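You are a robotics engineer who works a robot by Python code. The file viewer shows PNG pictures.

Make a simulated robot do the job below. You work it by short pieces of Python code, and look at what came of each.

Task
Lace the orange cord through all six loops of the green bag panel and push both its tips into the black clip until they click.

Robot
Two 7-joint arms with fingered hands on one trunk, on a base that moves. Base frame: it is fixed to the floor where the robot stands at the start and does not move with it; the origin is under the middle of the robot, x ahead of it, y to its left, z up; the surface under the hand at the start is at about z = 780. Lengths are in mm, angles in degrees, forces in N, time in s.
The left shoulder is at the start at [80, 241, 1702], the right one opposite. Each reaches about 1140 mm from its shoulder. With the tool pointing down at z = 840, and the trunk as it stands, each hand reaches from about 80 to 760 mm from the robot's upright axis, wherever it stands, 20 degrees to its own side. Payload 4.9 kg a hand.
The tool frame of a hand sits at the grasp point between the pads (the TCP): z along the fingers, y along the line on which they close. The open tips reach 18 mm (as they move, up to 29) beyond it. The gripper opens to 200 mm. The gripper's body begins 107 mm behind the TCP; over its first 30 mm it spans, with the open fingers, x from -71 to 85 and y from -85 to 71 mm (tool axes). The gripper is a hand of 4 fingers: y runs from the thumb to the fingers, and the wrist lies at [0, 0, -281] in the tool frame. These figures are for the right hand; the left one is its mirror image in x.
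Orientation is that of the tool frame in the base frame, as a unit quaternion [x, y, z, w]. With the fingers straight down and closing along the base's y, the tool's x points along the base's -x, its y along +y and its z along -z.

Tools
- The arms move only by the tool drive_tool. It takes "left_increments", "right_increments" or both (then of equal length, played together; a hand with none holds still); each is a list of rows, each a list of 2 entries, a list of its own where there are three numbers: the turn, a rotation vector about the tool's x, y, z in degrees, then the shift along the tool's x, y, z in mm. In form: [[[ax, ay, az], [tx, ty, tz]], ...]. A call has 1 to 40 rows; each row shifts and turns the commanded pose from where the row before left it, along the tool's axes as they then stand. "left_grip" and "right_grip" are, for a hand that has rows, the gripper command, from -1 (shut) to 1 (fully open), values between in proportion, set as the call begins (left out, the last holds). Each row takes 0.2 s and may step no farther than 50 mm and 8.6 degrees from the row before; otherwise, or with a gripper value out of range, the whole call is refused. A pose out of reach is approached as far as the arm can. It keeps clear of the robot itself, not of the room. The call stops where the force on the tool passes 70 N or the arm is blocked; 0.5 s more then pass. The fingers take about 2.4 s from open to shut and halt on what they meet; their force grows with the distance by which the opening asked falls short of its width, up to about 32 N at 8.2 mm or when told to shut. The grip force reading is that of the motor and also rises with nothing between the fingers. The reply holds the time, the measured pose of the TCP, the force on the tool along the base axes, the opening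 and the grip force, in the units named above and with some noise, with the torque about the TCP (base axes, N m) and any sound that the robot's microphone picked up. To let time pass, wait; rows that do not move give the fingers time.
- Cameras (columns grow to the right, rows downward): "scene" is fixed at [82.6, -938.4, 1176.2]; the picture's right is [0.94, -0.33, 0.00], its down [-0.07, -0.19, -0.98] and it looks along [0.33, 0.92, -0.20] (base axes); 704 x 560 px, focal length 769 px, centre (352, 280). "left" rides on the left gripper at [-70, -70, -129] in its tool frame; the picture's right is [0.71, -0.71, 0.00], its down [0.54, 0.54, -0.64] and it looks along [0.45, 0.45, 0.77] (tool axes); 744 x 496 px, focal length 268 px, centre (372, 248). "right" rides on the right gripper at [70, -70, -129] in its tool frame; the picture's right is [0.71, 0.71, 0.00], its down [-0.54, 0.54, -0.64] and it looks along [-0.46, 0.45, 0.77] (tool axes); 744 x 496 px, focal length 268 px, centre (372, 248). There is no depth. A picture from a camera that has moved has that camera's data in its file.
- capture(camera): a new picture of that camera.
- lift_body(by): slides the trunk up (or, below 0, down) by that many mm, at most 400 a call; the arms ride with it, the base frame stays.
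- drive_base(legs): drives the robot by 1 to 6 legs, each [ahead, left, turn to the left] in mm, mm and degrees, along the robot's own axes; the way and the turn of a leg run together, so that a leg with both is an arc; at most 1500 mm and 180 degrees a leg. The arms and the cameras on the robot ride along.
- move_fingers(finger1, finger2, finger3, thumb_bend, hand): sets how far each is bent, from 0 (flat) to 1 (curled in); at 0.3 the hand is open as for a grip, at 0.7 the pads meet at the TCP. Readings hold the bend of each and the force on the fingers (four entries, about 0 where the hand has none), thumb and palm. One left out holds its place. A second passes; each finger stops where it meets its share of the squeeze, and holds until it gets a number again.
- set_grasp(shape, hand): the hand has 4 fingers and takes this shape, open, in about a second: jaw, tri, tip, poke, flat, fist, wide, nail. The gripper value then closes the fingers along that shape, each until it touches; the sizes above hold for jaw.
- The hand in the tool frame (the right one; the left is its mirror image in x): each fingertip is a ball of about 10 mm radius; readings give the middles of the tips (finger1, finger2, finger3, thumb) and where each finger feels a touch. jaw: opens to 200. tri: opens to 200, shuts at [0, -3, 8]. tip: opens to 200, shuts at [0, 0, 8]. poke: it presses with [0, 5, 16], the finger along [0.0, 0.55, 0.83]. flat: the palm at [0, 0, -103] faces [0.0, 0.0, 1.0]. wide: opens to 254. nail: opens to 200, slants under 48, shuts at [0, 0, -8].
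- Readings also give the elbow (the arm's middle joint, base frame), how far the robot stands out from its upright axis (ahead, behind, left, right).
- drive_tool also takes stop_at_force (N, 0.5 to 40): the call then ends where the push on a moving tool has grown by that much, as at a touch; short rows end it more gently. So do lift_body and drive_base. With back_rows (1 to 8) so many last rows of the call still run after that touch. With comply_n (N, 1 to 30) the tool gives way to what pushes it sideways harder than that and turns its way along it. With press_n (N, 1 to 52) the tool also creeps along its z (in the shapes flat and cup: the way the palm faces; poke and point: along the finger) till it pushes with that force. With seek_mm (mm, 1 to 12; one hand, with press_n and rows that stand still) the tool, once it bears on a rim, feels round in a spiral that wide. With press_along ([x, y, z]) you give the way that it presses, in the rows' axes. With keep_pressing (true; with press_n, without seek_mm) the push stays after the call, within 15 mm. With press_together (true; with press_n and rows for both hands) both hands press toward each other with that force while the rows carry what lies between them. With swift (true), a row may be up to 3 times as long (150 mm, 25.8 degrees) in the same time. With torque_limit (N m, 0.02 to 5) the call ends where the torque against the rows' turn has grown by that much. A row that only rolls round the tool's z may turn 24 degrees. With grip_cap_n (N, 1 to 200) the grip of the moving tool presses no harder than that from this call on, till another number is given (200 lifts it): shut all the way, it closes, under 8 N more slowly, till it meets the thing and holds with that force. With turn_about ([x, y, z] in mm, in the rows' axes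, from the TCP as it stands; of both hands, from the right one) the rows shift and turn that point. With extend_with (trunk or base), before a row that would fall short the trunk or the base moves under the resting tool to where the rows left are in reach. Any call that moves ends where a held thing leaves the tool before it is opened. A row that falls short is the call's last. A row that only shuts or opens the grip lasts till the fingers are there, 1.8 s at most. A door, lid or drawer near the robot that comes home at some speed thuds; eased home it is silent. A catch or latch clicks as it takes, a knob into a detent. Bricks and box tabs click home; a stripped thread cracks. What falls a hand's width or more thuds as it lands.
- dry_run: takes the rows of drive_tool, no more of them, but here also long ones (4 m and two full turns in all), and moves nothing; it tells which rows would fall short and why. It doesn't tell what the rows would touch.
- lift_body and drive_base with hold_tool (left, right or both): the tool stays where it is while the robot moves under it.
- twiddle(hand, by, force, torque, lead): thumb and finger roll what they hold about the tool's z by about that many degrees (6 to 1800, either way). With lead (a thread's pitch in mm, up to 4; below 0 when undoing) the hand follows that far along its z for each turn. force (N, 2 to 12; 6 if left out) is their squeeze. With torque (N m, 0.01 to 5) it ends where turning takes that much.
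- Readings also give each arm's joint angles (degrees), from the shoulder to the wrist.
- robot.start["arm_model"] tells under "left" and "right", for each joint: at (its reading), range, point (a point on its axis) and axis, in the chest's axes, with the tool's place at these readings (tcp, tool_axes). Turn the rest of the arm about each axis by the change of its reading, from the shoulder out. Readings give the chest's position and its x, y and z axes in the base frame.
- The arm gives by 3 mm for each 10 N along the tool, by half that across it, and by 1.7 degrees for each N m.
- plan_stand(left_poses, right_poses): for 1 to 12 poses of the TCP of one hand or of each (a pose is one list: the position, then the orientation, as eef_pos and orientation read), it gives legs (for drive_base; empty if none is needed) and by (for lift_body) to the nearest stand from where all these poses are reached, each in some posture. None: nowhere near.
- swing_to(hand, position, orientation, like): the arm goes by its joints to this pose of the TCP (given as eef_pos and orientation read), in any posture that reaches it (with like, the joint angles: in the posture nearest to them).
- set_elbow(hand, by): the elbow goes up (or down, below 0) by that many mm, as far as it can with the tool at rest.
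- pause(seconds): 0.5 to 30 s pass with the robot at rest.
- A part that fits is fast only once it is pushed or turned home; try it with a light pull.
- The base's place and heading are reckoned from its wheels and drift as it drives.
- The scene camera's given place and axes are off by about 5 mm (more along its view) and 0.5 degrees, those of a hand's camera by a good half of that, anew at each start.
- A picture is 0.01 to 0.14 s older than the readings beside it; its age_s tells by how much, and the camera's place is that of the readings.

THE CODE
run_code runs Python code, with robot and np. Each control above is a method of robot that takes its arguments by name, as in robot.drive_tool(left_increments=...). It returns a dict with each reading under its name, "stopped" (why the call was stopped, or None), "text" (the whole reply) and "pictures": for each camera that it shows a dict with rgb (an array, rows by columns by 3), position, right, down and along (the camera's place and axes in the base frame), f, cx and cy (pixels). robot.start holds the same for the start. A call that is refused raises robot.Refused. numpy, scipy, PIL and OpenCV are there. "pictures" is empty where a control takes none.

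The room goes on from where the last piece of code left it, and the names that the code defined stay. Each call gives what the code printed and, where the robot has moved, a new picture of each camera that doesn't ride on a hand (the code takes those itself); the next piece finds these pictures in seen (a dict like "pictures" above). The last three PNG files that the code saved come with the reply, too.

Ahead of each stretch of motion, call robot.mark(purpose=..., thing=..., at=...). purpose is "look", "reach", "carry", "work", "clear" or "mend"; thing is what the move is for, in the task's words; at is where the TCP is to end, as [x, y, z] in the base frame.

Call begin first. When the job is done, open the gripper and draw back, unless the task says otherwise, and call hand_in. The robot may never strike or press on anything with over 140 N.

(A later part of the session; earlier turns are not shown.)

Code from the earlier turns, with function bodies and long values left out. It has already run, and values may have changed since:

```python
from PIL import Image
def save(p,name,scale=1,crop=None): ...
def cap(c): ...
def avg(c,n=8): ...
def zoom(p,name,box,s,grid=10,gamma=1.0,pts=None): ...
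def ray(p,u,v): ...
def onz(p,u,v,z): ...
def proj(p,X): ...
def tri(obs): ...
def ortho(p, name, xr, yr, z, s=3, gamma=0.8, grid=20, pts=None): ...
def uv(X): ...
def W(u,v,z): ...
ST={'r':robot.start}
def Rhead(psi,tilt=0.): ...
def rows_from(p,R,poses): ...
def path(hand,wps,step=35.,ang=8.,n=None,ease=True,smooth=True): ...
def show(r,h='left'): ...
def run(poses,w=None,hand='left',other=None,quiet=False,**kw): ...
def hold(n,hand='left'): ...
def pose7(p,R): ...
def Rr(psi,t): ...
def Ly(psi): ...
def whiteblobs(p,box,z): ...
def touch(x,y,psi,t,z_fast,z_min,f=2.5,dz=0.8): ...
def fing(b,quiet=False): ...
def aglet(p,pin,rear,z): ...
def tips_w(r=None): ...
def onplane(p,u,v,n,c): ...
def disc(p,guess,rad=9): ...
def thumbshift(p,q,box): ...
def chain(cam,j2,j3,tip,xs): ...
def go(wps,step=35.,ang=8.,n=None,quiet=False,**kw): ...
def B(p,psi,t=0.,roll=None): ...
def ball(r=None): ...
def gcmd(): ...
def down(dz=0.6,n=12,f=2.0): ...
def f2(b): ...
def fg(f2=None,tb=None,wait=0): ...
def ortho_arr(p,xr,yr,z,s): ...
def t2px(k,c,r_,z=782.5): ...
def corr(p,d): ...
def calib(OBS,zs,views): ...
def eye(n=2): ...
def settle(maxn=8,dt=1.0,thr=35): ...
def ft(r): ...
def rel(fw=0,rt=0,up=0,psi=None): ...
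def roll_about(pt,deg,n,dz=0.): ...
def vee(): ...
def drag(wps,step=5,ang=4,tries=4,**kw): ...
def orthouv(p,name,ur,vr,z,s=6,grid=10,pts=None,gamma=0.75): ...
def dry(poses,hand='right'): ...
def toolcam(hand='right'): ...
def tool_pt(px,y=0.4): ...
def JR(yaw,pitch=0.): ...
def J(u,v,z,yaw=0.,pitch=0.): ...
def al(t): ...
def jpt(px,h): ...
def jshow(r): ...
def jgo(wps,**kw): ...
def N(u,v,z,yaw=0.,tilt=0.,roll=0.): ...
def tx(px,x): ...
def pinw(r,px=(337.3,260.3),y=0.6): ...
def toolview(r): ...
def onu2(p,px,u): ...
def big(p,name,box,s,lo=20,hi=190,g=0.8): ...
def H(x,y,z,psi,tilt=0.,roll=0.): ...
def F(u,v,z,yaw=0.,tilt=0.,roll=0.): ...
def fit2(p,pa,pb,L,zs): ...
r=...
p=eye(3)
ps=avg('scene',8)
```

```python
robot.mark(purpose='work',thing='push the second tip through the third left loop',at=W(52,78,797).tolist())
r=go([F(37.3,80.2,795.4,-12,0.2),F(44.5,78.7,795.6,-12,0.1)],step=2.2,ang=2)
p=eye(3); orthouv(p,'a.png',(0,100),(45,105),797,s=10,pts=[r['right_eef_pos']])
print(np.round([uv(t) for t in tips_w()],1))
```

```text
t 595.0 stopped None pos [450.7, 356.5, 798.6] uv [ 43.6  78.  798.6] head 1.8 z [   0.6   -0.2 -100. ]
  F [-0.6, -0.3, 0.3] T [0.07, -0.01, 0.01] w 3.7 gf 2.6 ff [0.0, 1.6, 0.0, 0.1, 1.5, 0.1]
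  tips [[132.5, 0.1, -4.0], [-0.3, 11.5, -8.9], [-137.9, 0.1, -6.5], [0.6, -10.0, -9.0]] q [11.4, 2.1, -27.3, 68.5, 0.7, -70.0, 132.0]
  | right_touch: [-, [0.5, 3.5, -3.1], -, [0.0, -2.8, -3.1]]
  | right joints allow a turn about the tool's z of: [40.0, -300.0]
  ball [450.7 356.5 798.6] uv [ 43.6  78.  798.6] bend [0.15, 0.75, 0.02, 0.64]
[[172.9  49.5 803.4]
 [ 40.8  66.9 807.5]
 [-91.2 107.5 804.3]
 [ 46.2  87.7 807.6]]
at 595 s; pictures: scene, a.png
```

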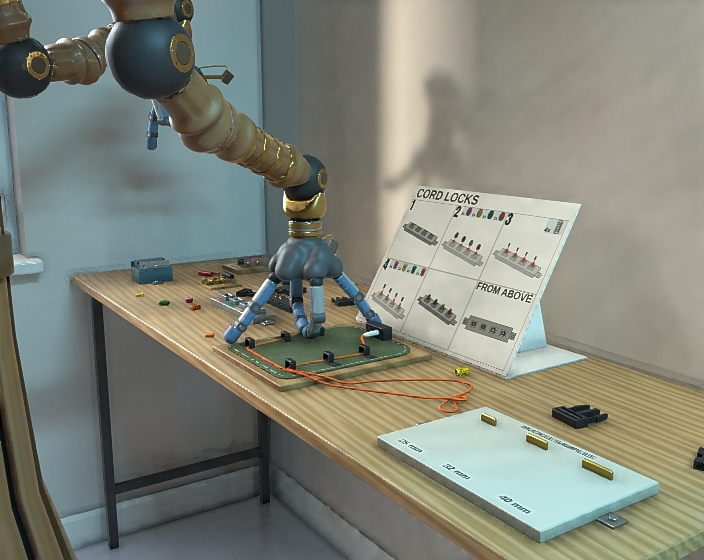

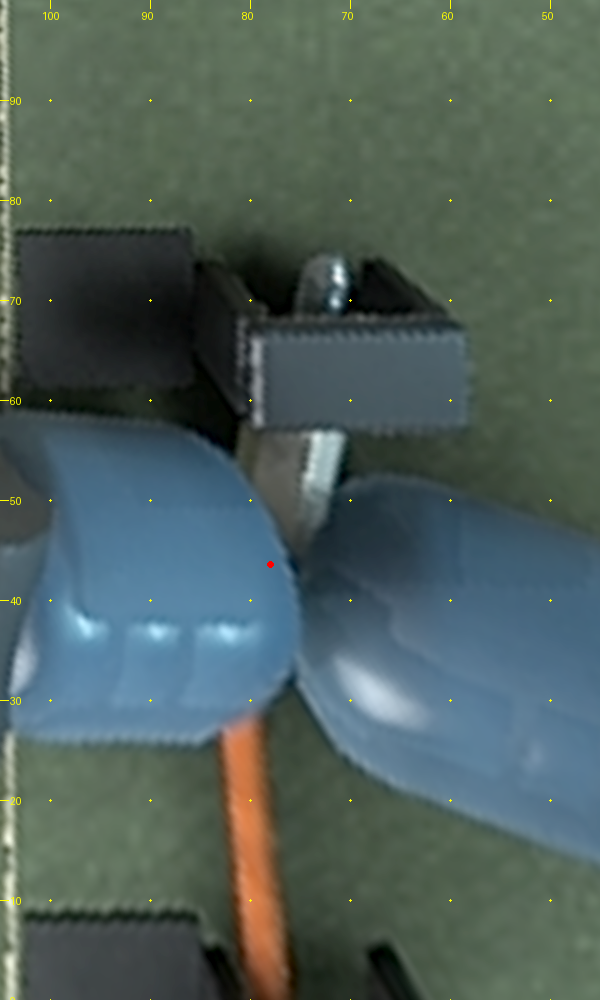

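```python
r=go([F(51.3,77.8,795.0,-11,0.0)],step=2.5,ang=2,quiet=True)
print(r['right_force'],r['right_finger forces'])
r=run([F(51.3,77.8,794.3,-11,0.0)]*3,hand='right',w=11)
p=eye(3); orthouv(p,'a.png',(0,100),(45,105),797,s=10,pts=[r['right_eef_pos']])
print(np.round([uv(t) for t in tips_w()],1))
```

```text
ball [457.6 358.8 796. ] uv [ 50.8  78.5 796. ] bend [0.15, 0.75, 0.0, 0.64]
[-1.2, -0.1, 1.1] [0.0, 1.5, 0.1, 0.1, 1.5, 0.1]
t 597.5 stopped None pos [456.8, 358.2, 796.7] uv [ 49.9  78.1 796.7] head 2.9 z [   0.2   -0.2 -100. ]
  F [0.1, 0.4, 0.4] T [0.01, 0.05, -0.03] w 10.2 gf 0.1 ff [0.0, 0.1, 0.7, 0.1, 0.0, 0.0]
  tips [[132.5, 0.1, -4.0], [-0.7, 13.7, -9.6], [-139.0, -1.3, -6.8], [0.0, -13.9, -9.4]] q [11.2, 3.2, -27.3, 67.1, 1.4, -69.8, 131.0]
  | right_touch: [-, -, [-139.1, -1.9, 1.2], -]
  | right joints allow a turn about the tool's z of: [40.0, -300.0]
[[179.8  52.  801. ]
 [ 46.5  64.9 806.3]
 [-86.1 106.8 803.2]
 [ 52.6  91.8 806.1]]
at 598 s; pictures: scene, a.png
```

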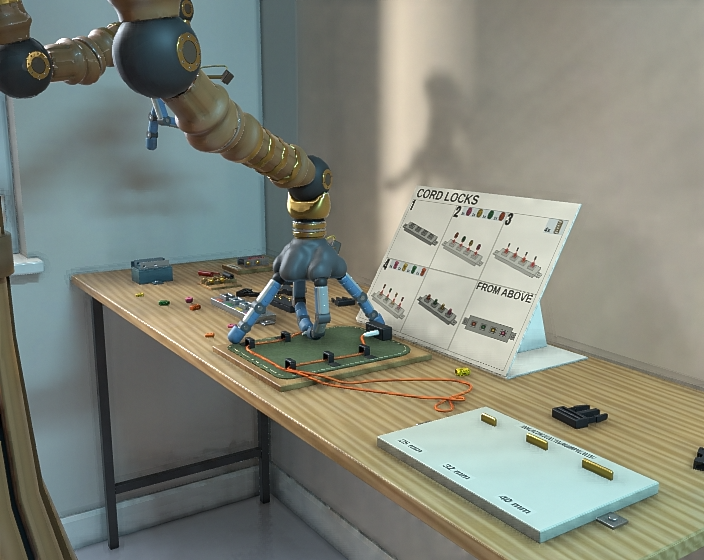

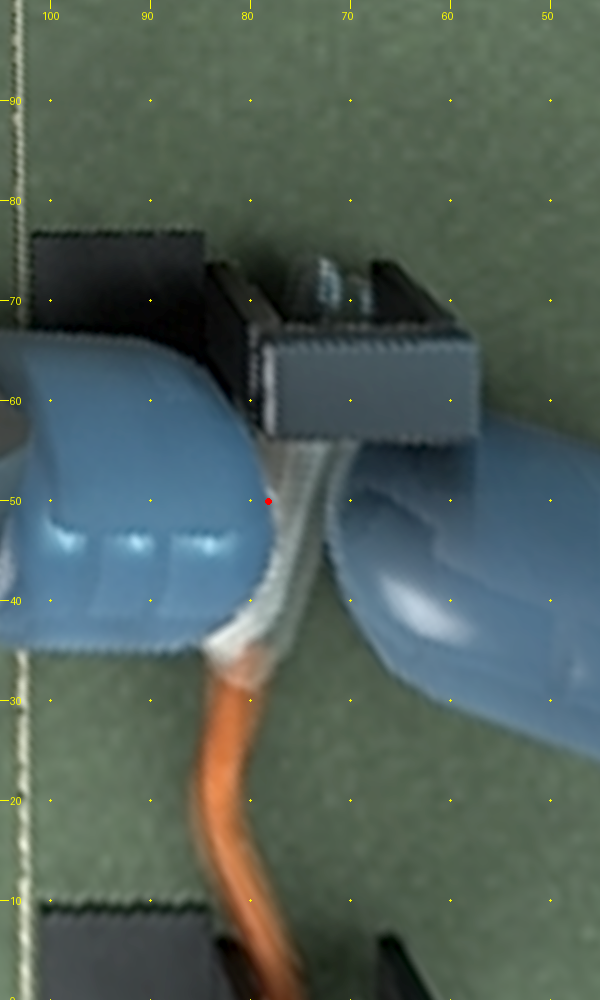

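```python
p=eye(3); orthouv(p,'a.png',(-10,100),(45,105),797,s=9,pts=[ST['r']['right_eef_pos']]); save(p,'b.png')
ps=avg('scene',4); big(ps,'c.png',(215,310,515,430),3.5,lo=0,hi=255,g=1)
```

```text
at 598 s; pictures: a.png, b.png, c.png
```

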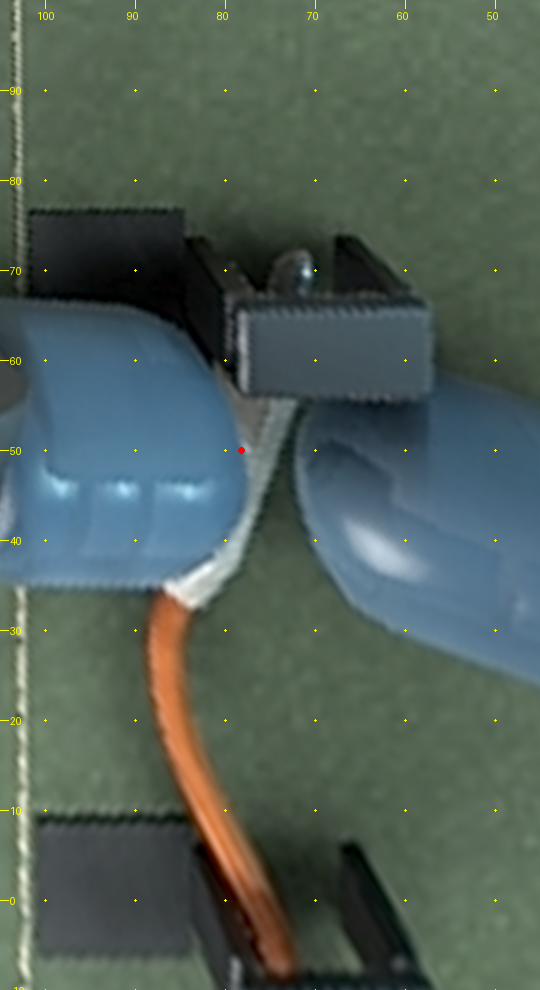

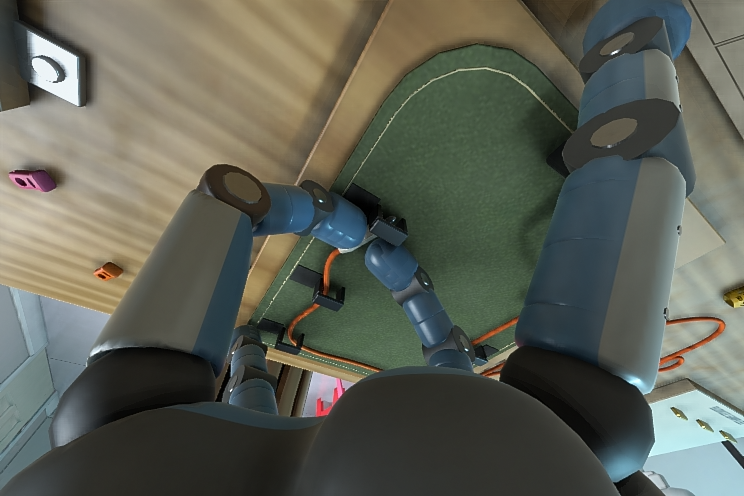

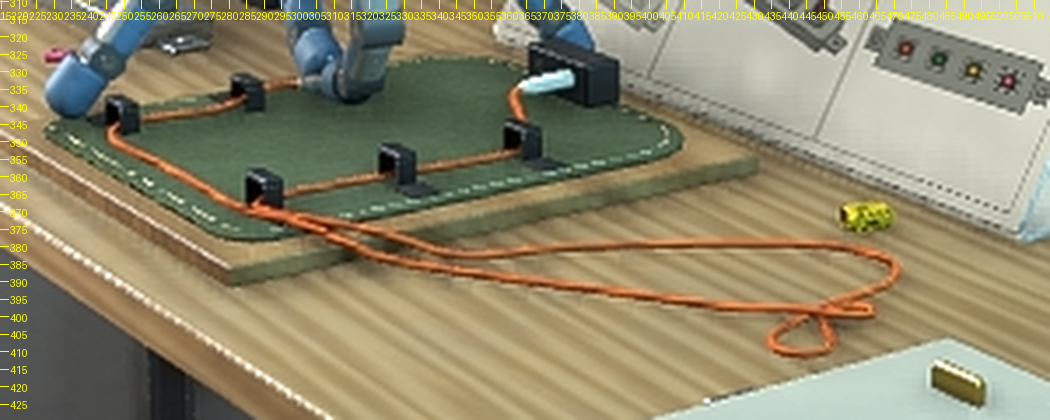

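```python
robot.mark(purpose='reach',thing='orange cord behind the second tip',at=W(20,85.5,796).tolist())
r=go([F(48.5,81.8,795.3,-11,0.0),F(35,85.5,795.3,-11,0.3),F(20,86,794.2,-10,0.6)],step=6,ang=2,w=15)
p=eye(3); orthouv(p,'a.png',(-10,100),(45,105),795.5,s=9,pts=[r['right_eef_pos']])
print(np.round([uv(t) for t in tips_w()],1))
```

```text
t 600.0 stopped None pos [425.9, 358.4, 795.0] uv [ 20.   85.9 795. ] head 3.8 z [   1.4    0.  -100. ]
  F [-0.1, 0.6, -0.7] T [0.02, 0.02, 0.01] w 14.3 gf 0.1 ff [0.0, 0.1, 0.0, 0.0, 0.0, 0.0]
  tips [[145.1, -0.5, -13.0], [0.4, 17.4, -6.6], [-145.7, 0.3, -12.2], [0.2, -17.3, -7.3]] q [10.7, -0.6, -27.5, 70.8, -0.9, -69.5, 131.6]
  | right joints allow a turn about the tool's z of: [40.0, -300.0]
  ball [425.9 358.4 795. ] uv [ 20.   85.9 795. ] bend [0.0, 0.72, 0.0, 0.62]
[[ 162.6   60.2  810. ]
 [  17.1   68.8  801.6]
 [-123.5  112.   805.2]
 [  23.2  102.9  802.3]]
at 600 s; pictures: scene, a.png
```

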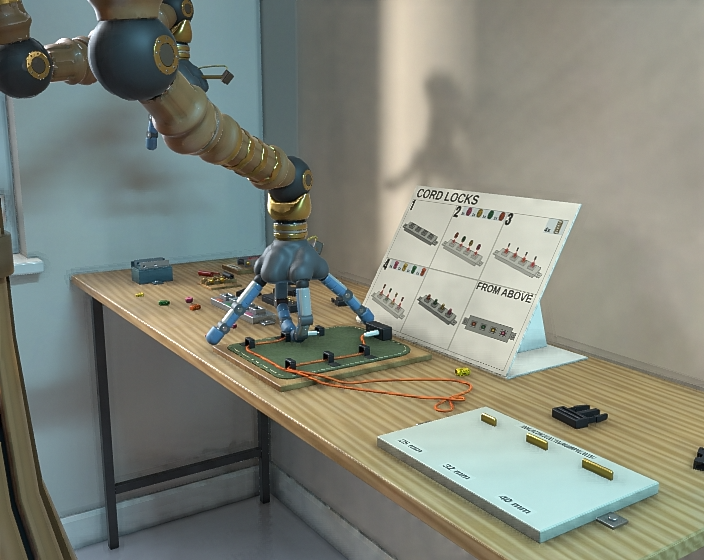

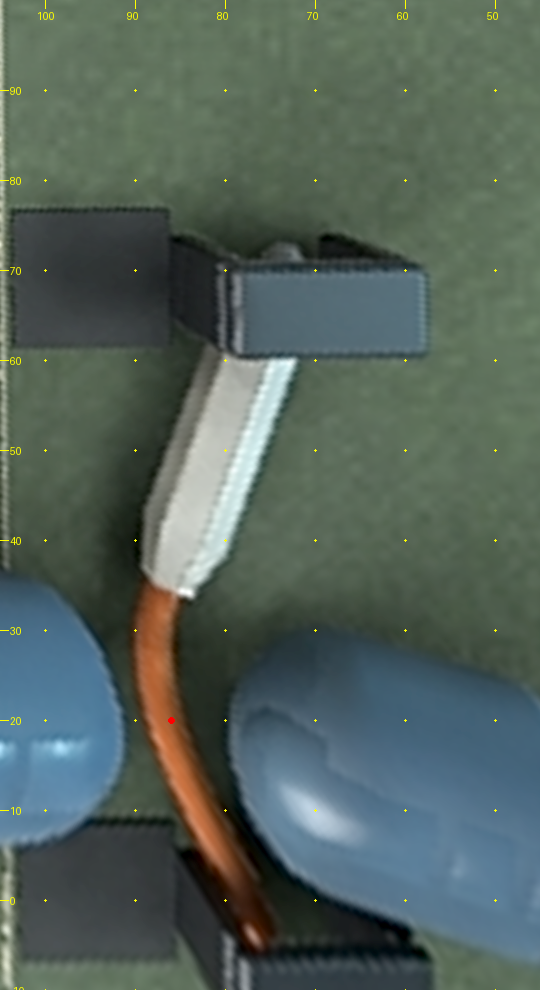

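```python
r=run(hold(6,'right'),hand='right',w=0,grip_cap_n=2.8)
p=eye(3); orthouv(p,'a.png',(-10,100),(45,105),796,s=9,pts=[r['right_eef_pos']]); big(p,'b.png',(310,160,470,280),6)
ps=avg('scene',8); big(ps,'c.png',(290,312,335,342),22)
print(np.round([uv(t) for t in tips_w()],1))
```

```text
t 601.7 stopped None pos [425.7, 359.2, 795.5] uv [ 20.   86.7 795.5] head 3.8 z [   1.4    0.  -100. ]
  F [-0.1, -0.6, 3.9] T [-0.02, 0.04, -0.02] w 0.3 gf 3.2 ff [0.1, 2.9, 0.2, 0.0, 0.7, 0.0]
  tips [[134.2, -0.3, -3.8], [-0.3, 8.6, -5.7], [-134.7, -0.6, -5.3], [-0.3, -8.6, -5.9]] q [10.7, -0.6, -27.4, 71.0, -0.9, -69.8, 131.5]
  | right_touch: [-, [-5.1, 2.9, 3.3], [-135.8, 0.2, 5.0], [-6.7, -2.8, 2.6]]
  | right joints allow a turn about the tool's z of: [40.0, -300.0]
[[ 152.    62.8  801.2]
 [  18.1   78.4  801.2]
 [-112.4  111.7  798.9]
 [  21.2   95.3  801.4]]
at 602 s; pictures: scene, a.png, b.png, c.png
```

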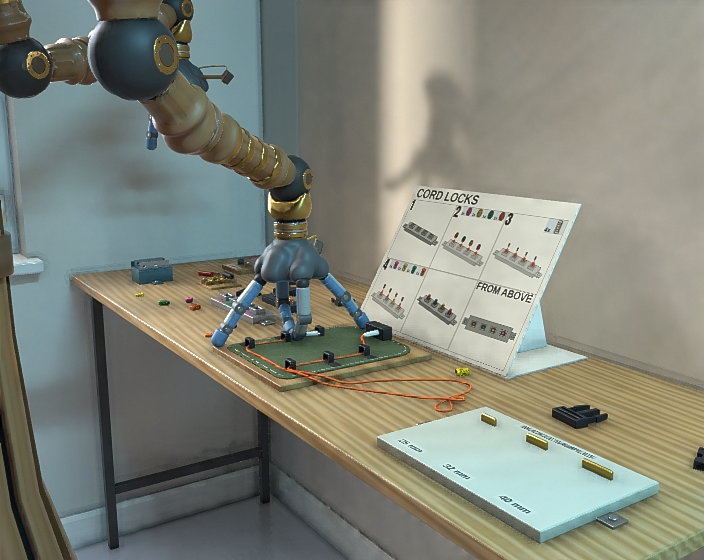

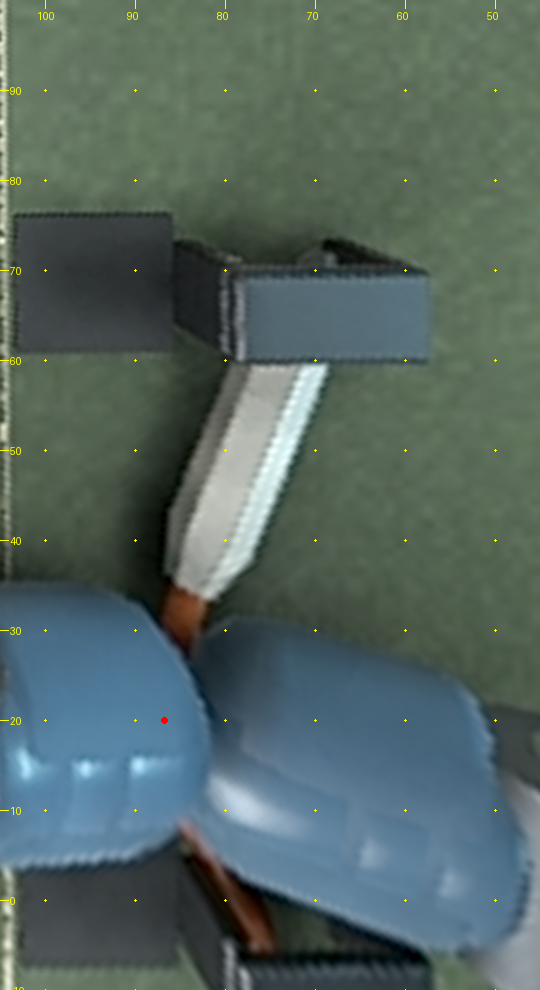

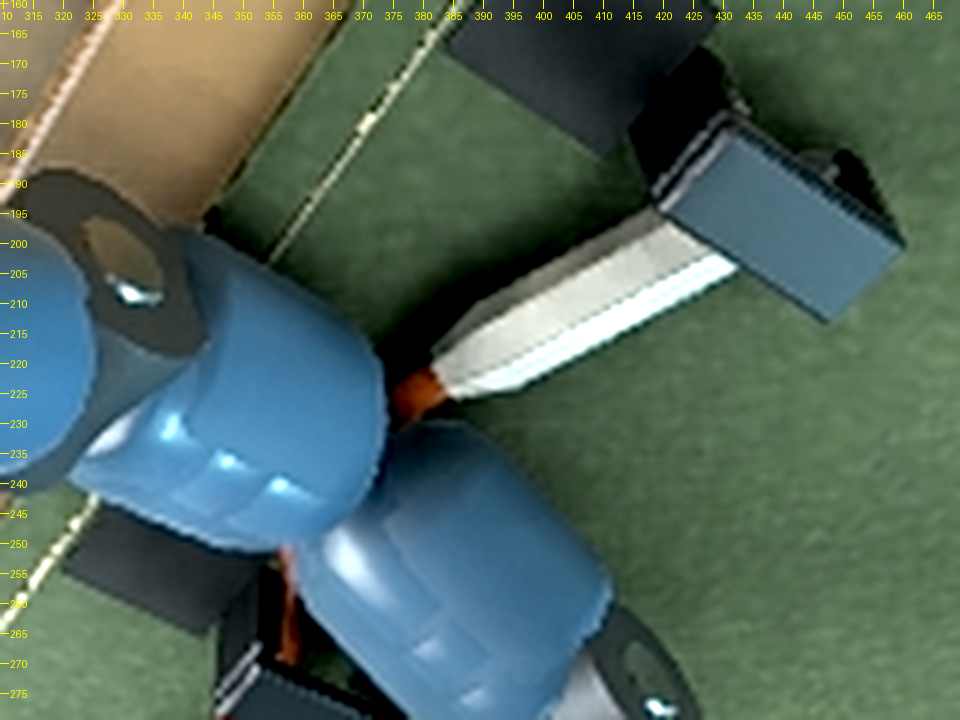

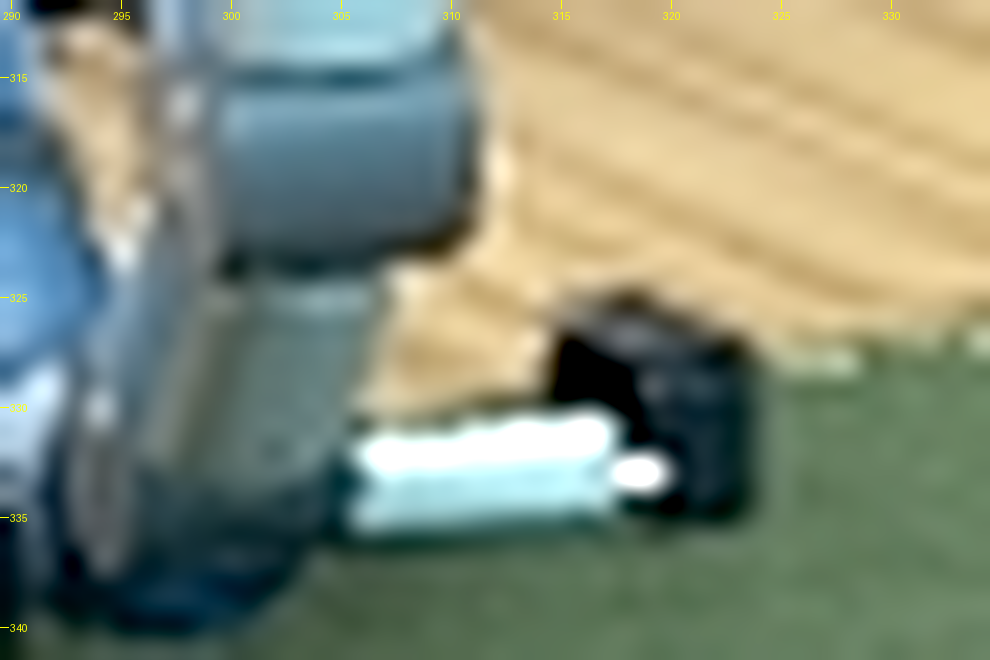

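```python
robot.mark(purpose='work',thing='feed the second tip through the third left loop by its cord',at=W(51,79,798).tolist())
r=go([F(21,88.3,796.3,-7.5,0.3),F(31,86.3,796.5,-7.5,0.0)],step=2.5,ang=1.5)
p=eye(3); orthouv(p,'a.png',(0,110),(45,105),797,s=9,pts=[r['right_eef_pos']])
print(np.round([uv(t) for t in tips_w()],1))
```

```text
t 603.4 stopped None pos [436.1, 361.8, 797.9] uv [ 30.7  86.7 797.9] head 6.3 z [   1.     0.1 -100. ]
  F [-2.7, -0.7, 2.7] T [0.04, -0.26, -0.02] w 0.3 gf 2.8 ff [2.0, 0.0, 0.9, 0.0, 0.1, 0.0]
  tips [[131.6, 0.0, -1.7], [-0.3, 8.6, -5.7], [-134.4, 0.0, -4.0], [-0.3, -8.6, -5.9]] q [10.5, 0.7, -27.4, 70.0, -0.1, -70.0, 128.9]
  | right_touch: [[131.4, -0.6, 5.7], -, [-130.7, 1.8, 3.7], -]
  | right joints allow a turn about the tool's z of: [40.0, -300.0]
  ball [436.1 361.8 797.9] uv [ 30.7  86.7 797.9] bend [0.15, 0.74, 0.13, 0.66]
[[ 161.    68.7  800.9]
 [  29.2   78.2  803.6]
 [-102.4  105.2  800.6]
 [  31.5   95.3  803.8]]
at 604 s; pictures: scene, a.png
```

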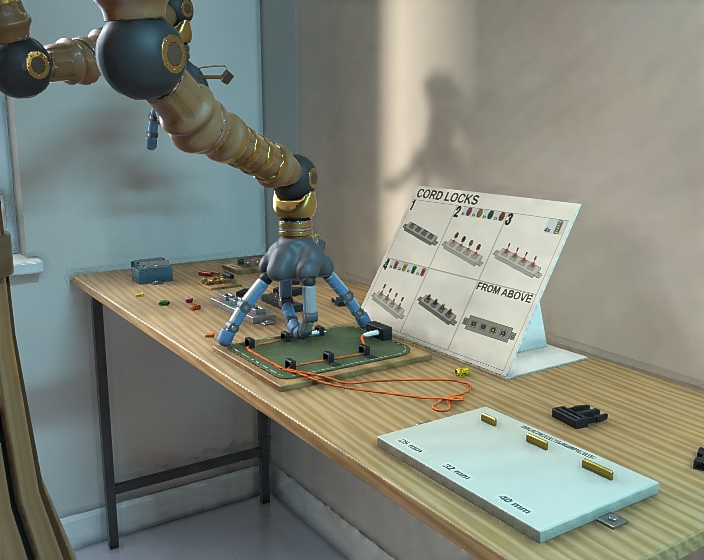

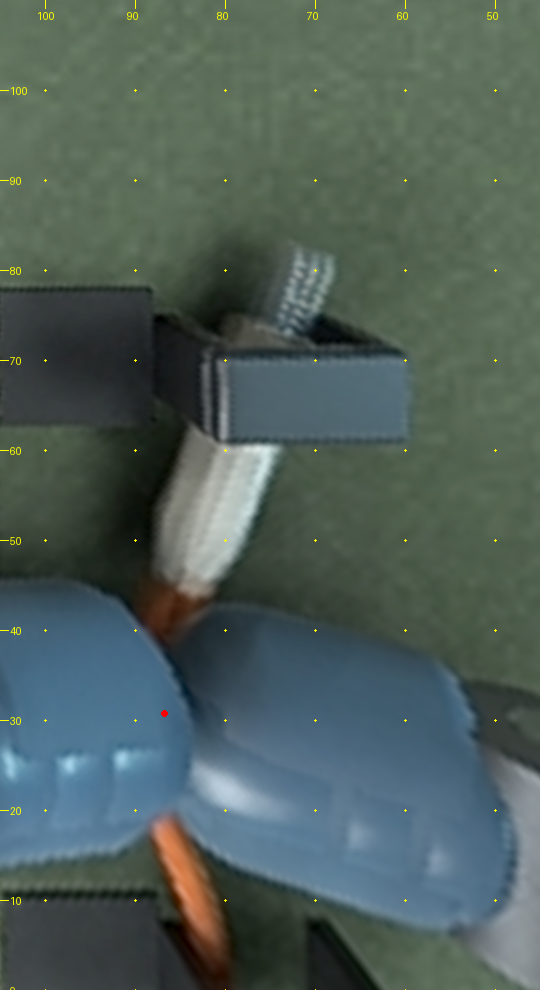

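```python
r=go([F(34,85.3,797.5,-8,0.0),F(51.5,79,797.3,-9,-0.3)],step=3,ang=1.5)
p=eye(3); orthouv(p,'a.png',(10,120),(40,105),797,s=9,pts=[r['right_eef_pos']])
print(np.round([uv(t) for t in tips_w()],1))
```

```text
t 608.2 stopped None pos [458.3, 358.7, 799.4] uv [ 51.5  78.3 799.4] head 4.7 z [  -0.2   -0.4 -100. ]
  F [-1.3, 0.1, 0.4] T [0.0, 0.07, -0.01] w 0.3 gf 2.7 ff [0.1, 0.1, 0.6, 0.0, 0.0, 0.1]
  tips [[131.6, 0.0, -1.7], [-0.3, 8.6, -5.7], [-134.6, 0.8, -3.5], [-0.3, -8.6, -5.9]] q [10.8, 3.2, -26.8, 67.5, 1.5, -70.4, 129.1]
  | right_touch: [-, -, [-135.0, 0.3, 5.0], -]
  | right joints allow a turn about the tool's z of: [40.0, -300.0]
  ball [458.3 358.7 799.4] uv [ 51.5  78.3 799.4] bend [0.14, 0.74, 0.13, 0.66]
[[181.3  56.6 800.8]
 [ 49.8  69.9 805.1]
 [-81.4  99.7 803.2]
 [ 52.6  86.8 805.3]]
at 608 s; pictures: scene, a.png
```

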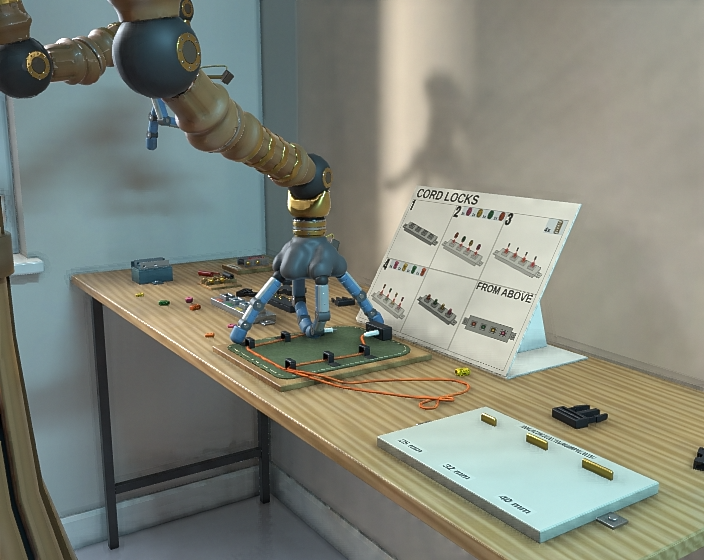

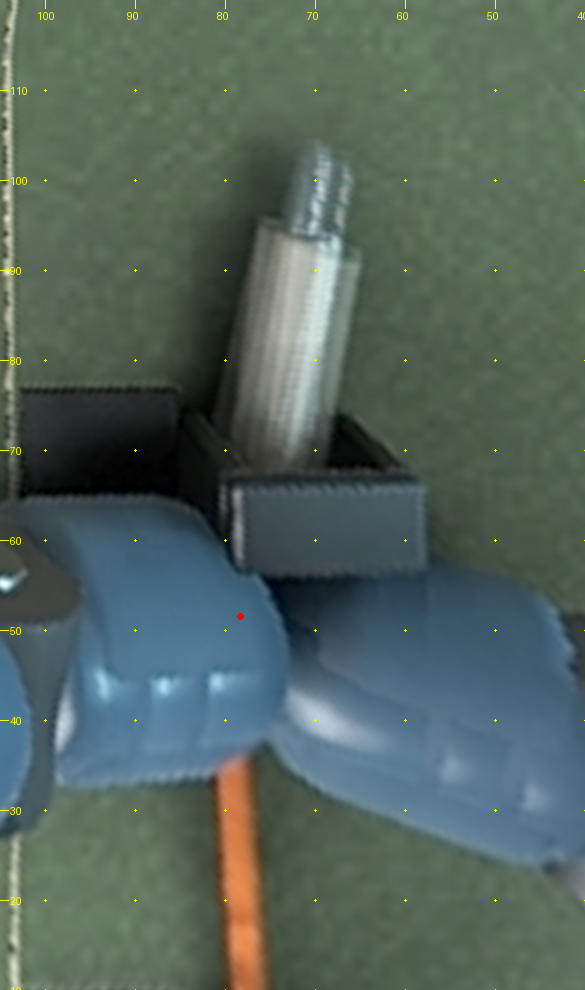

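```python
ims=[]
for i in range(4):
    q=eye(1); orthouv(q,'a.png',(20,120),(50,100),797,s=6); ims.append(np.array(Image.open('a.png')))
Image.fromarray(np.concatenate(ims,1)).save('a.png')
ps=avg('scene',2); big(ps,'c.png',(215,310,515,430),3.5,lo=0,hi=255,g=1)
```

```text
at 609 s; pictures: a.png, c.png
```

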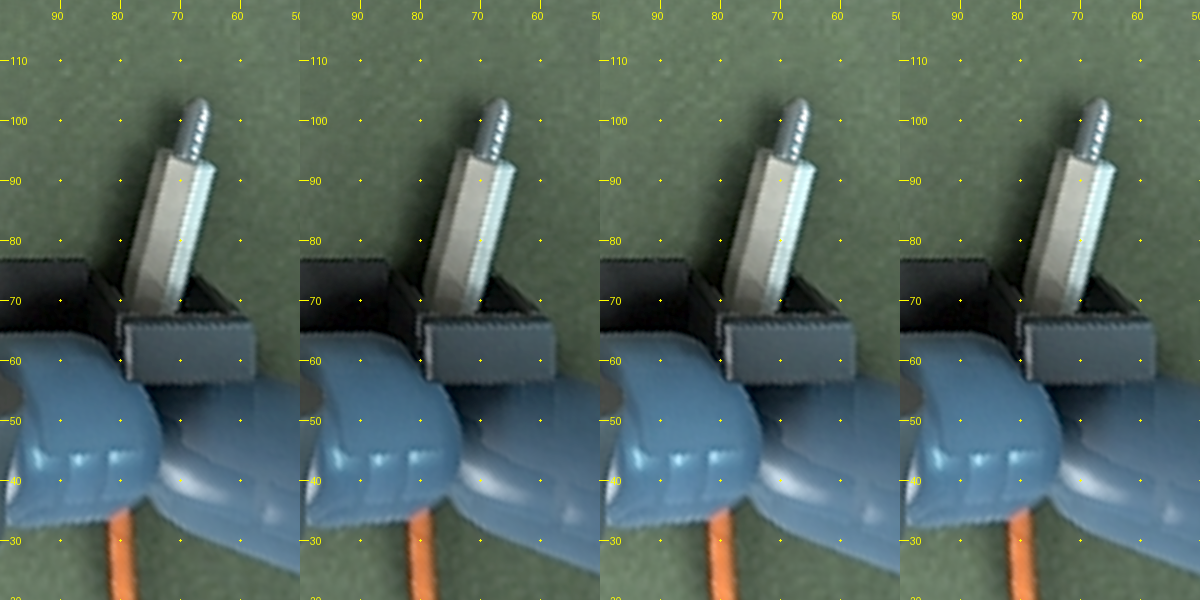

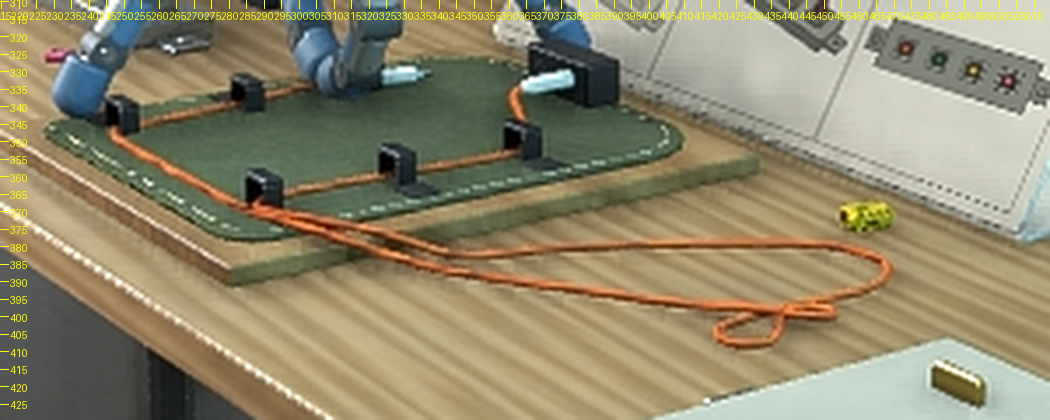

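```python
robot.mark(purpose='reach',thing='orange cord between the second and third left loops',at=W(19,80,796).tolist())
r=run([F(51,79,797.3,-9,-0.3)]*2,hand='right',w=16,quiet=True)
r=go([F(40,80,796.5,-9,0.0),F(19,80.5,795.0,-8,0.5)],step=7,ang=2)
p=eye(3); orthouv(p,'a.png',(-10,110),(45,105),795.5,s=8,pts=[r['right_eef_pos']])
print(np.round([uv(t) for t in tips_w()],1))
```

```text
t 611.8 stopped None pos [427.6, 352.6, 796.4] uv [ 20.2  79.9 796.4] head 5.7 z [   1.2    0.1 -100. ]
  F [0.8, 0.6, 1.4] T [-0.04, 0.03, 0.02] w 15.8 gf 0.0 ff [0.0, 0.0, 0.1, 0.0, 0.0, 0.0]
  tips [[146.1, 0.2, -14.2], [0.6, 17.5, -7.7], [-146.2, 0.3, -13.1], [-0.5, -18.4, -7.7]] q [10.8, -1.2, -26.6, 71.6, -1.0, -69.8, 128.6]
  | right joints allow a turn about the tool's z of: [40.0, -300.0]
  ball [427.6 352.6 796.4] uv [ 20.2  79.9 796.4] bend [0.0, 0.73, 0.0, 0.62]
[[ 164.5   58.2  812.3]
 [  18.1   62.5  804.1]
 [-124.6  101.1  807.7]
 [  22.3   98.2  804.1]]
at 612 s; pictures: scene, a.png
```

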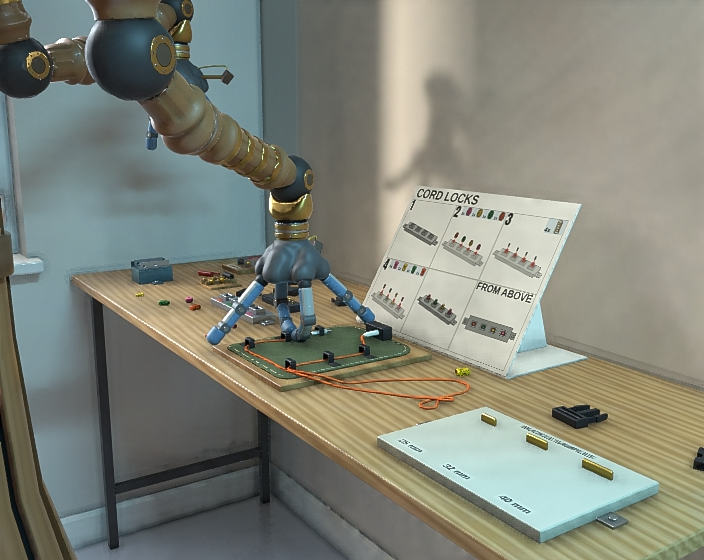

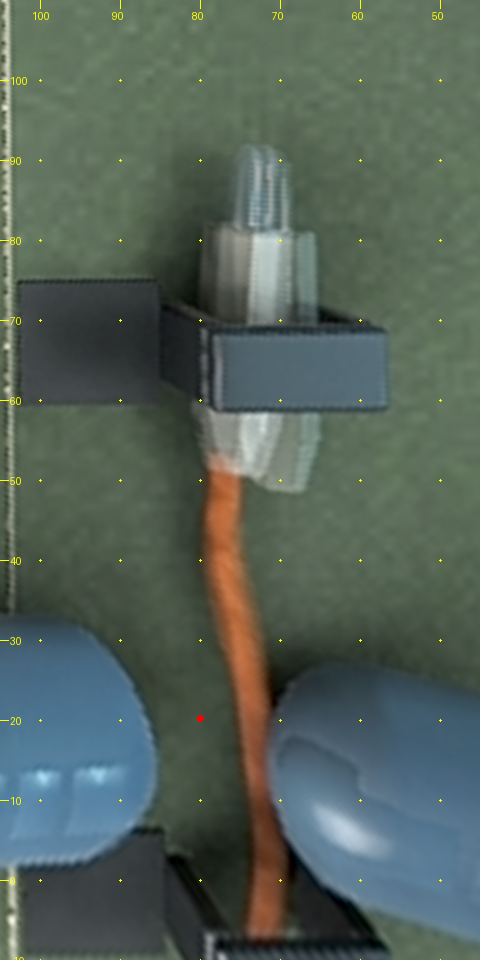

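```python
ims=[]
for i in range(4):
    q=eye(1); orthouv(q,'a.png',(-10,110),(55,100),795.5,s=6,pts=[ST['r']['right_eef_pos']]); ims.append(np.array(Image.open('a.png')))
Image.fromarray(np.concatenate(ims,1)).save('a.png')
ps=avg('scene',2); big(ps,'c.png',(215,310,515,430),3.5,lo=0,hi=255,g=1)
```

```text
at 613 s; pictures: a.png, c.png
```

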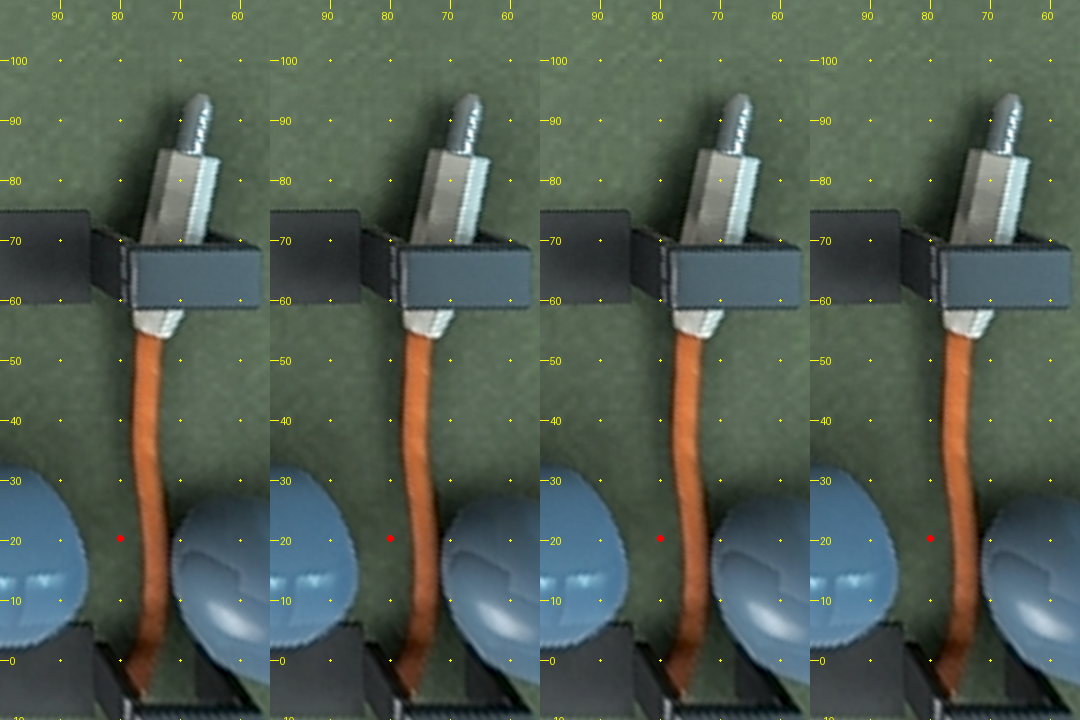

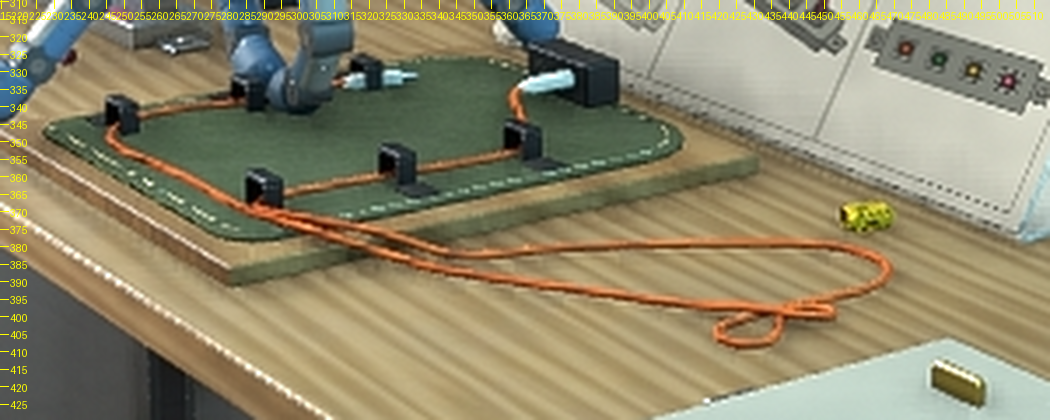

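```python
r=go([F(16.5,74.2,794.4,-7,0.6)],step=3,ang=2,quiet=True)
r=run(hold(6,'right'),hand='right',w=0,grip_cap_n=2.8)
p=eye(3); orthouv(p,'a.png',(-10,110),(45,105),795.5,s=8,pts=[r['right_eef_pos']])
print(np.round([uv(t) for t in tips_w()],1))
```

```text
ball [425.1 345.4 795.9] uv [ 16.   73.5 795.9] bend [0.0, 0.72, 0.0, 0.62]
t 616.5 stopped None pos [426.8, 346.0, 796.1] uv [ 17.8  73.7 796.1] head 6.9 z [   1.8   -0.3 -100. ]
  F [-0.5, 0.4, 2.3] T [-0.02, -0.05, 0.02] w 0.0 gf 2.7 ff [1.1, 0.0, 1.0, 0.0, 0.0, 0.0]
  tips [[133.4, 0.0, -3.1], [-0.4, 7.4, -7.5], [-136.0, -0.8, -4.7], [0.3, -8.7, -7.6]] q [11.2, -2.1, -26.0, 72.4, -1.9, -69.7, 127.0]
  | right_touch: [[132.7, -0.2, 5.6], -, [-135.6, -0.9, 4.1], -]
  | right joints allow a turn about the tool's z of: [40.0, -300.0]
[[ 150.1   56.7  801.6]
 [  16.4   66.4  803.6]
 [-117.    91.8  798.4]
 [  19.1   82.3  803.7]]
at 617 s; pictures: scene, a.png
```

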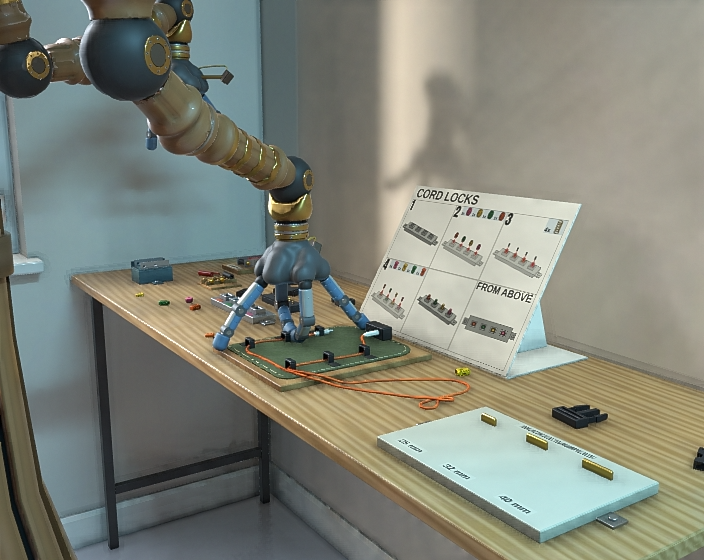

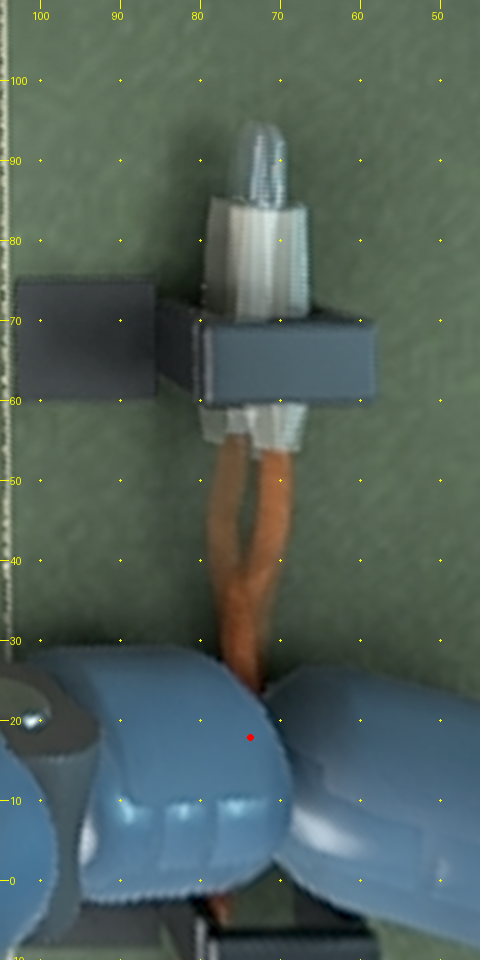

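```python
robot.mark(purpose='work',thing='feed the second tip right through the third left loop',at=W(51,77,799).tolist())
r=go([F(19,75,796.8,-7,0.4),F(33,77,797.6,-8.5,0.1),F(51.5,78.3,797.6,-10,-0.4)],step=3.2,ang=1.5)
ims=[]
for i in range(3):
    q=eye(1); orthouv(q,'a.png',(10,140),(35,100),797,s=6,pts=[r['right_eef_pos']]); ims.append(np.array(Image.open('a.png')))
Image.fromarray(np.concatenate(ims,1)).save('a.png')
print(np.round([uv(t) for t in tips_w()],1))
```

```text
t 619.8 stopped None pos [458.7, 357.3, 799.1] uv [ 51.5  76.8 799.1] head 4.1 z [  -0.6   -0.4 -100. ]
  F [-0.5, -0.6, 0.2] T [-0.01, 0.08, -0.03] w 0.0 gf 3.2 ff [0.0, 0.0, 0.5, 0.0, 0.0, 0.0]
  tips [[136.9, -0.2, -5.3], [-0.4, 7.4, -7.5], [-134.1, 0.0, -3.5], [0.3, -8.7, -7.6]] q [10.4, 3.3, -26.3, 67.5, 1.5, -70.6, 129.5]
  | right_touch: [-, -, [-133.6, 0.2, 5.0], -]
  | right joints allow a turn about the tool's z of: [40.0, -300.0]
  ball [458.7 357.3 799.1] uv [ 51.5  76.8 799.1] bend [0.1, 0.75, 0.14, 0.65]
[[186.4  53.1 803.6]
 [ 49.9  69.6 806.6]
 [-80.5 100.3 803.4]
 [ 53.4  85.3 806.7]]
at 620 s; pictures: scene, a.png
```

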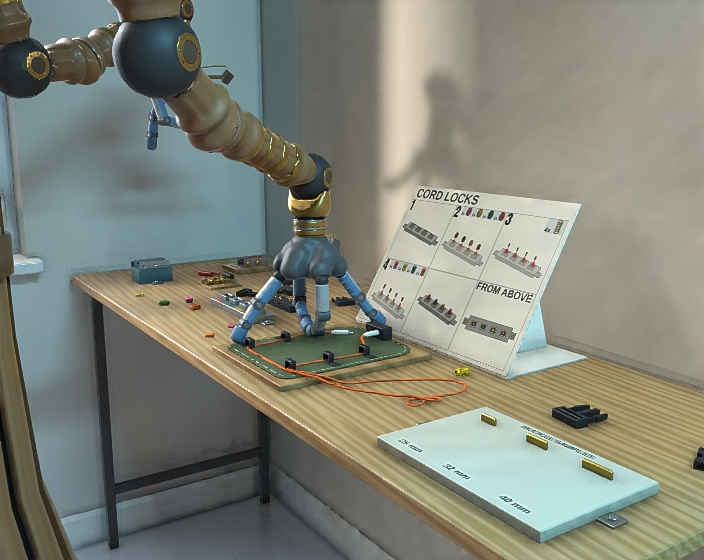

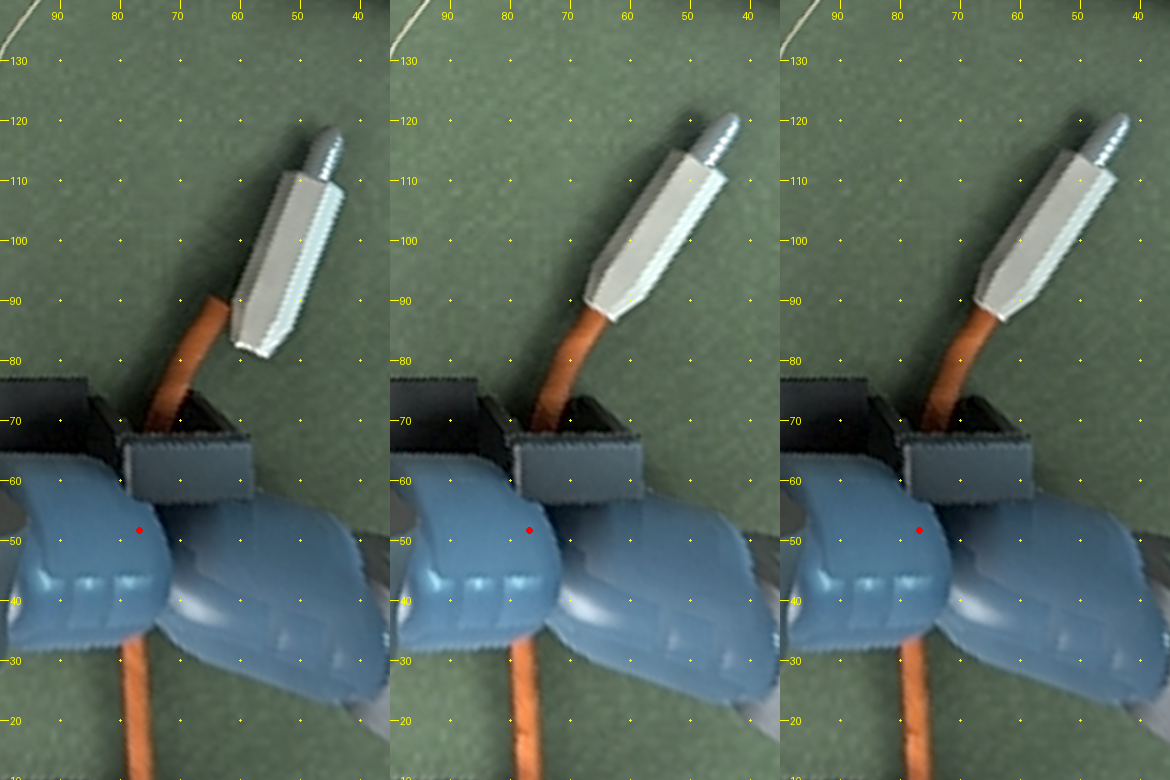

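```python
robot.mark(purpose='reach',thing='second tip of the orange cord, to take it to the clip',at=W(93,62,796).tolist())
r=run([F(51,78.3,797.6,-10,-0.4)]*2,hand='right',w=20,quiet=True)
wps=[F(50.5,78,812,-10,0),F(54,77,826,5,0),F(72,70,834,70,0),N(88,64,828,-60,2),N(92,62,818,-42,3)]
pp=path('right',wps,9,8); print(len(pp)); dry(pp)
r=go(wps,step=9,ang=8)
p=eye(2); orthouv(p,'a.png',(50,170),(-30,110),797,s=7,pts=[r['right_eef_pos']]); save(p,'b.png')
print(np.round([uv(t) for t in tips_w()],1))
```

```text
22
every row is in reach
right fingertips at the last pose, as now bent (base frame): [[380.0, 417.0, 818.0], [510.0, 371.0, 828.0], [629.0, 284.0, 841.0], [492.0, 336.0, 828.0]]
t 626.1 stopped None pos [499.3, 352.2, 819.4] uv [ 89.6  61.9 819.4] head 152.1 z [  5.   -2.9 -99.8]
  F [0.9, 0.3, 0.1] T [-0.02, -0.01, -0.01] w 19.1 gf 0.0 ff [0.0, 0.0, 0.1, 0.0, 0.0, 0.0]
  tips [[146.4, -0.2, -13.1], [0.1, 20.1, -7.1], [-146.0, 0.5, -12.9], [-0.4, -19.1, -8.0]] q [13.4, 5.0, -28.3, 68.7, -0.9, -71.9, -18.7]
  | right joints allow a turn about the tool's z of: [190.0, -220.0]
  ball [499.3 352.2 819.4] uv [ 89.6  61.9 819.4] bend [0.0, 0.72, 0.0, 0.61]
[[-19.5 160.3 824. ]
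 [102.7  77.2 826.4]
 [197.6 -34.9 840.8]
 [ 76.8  47.8 827.4]]
at 626 s; pictures: scene, a.png, b.png
```

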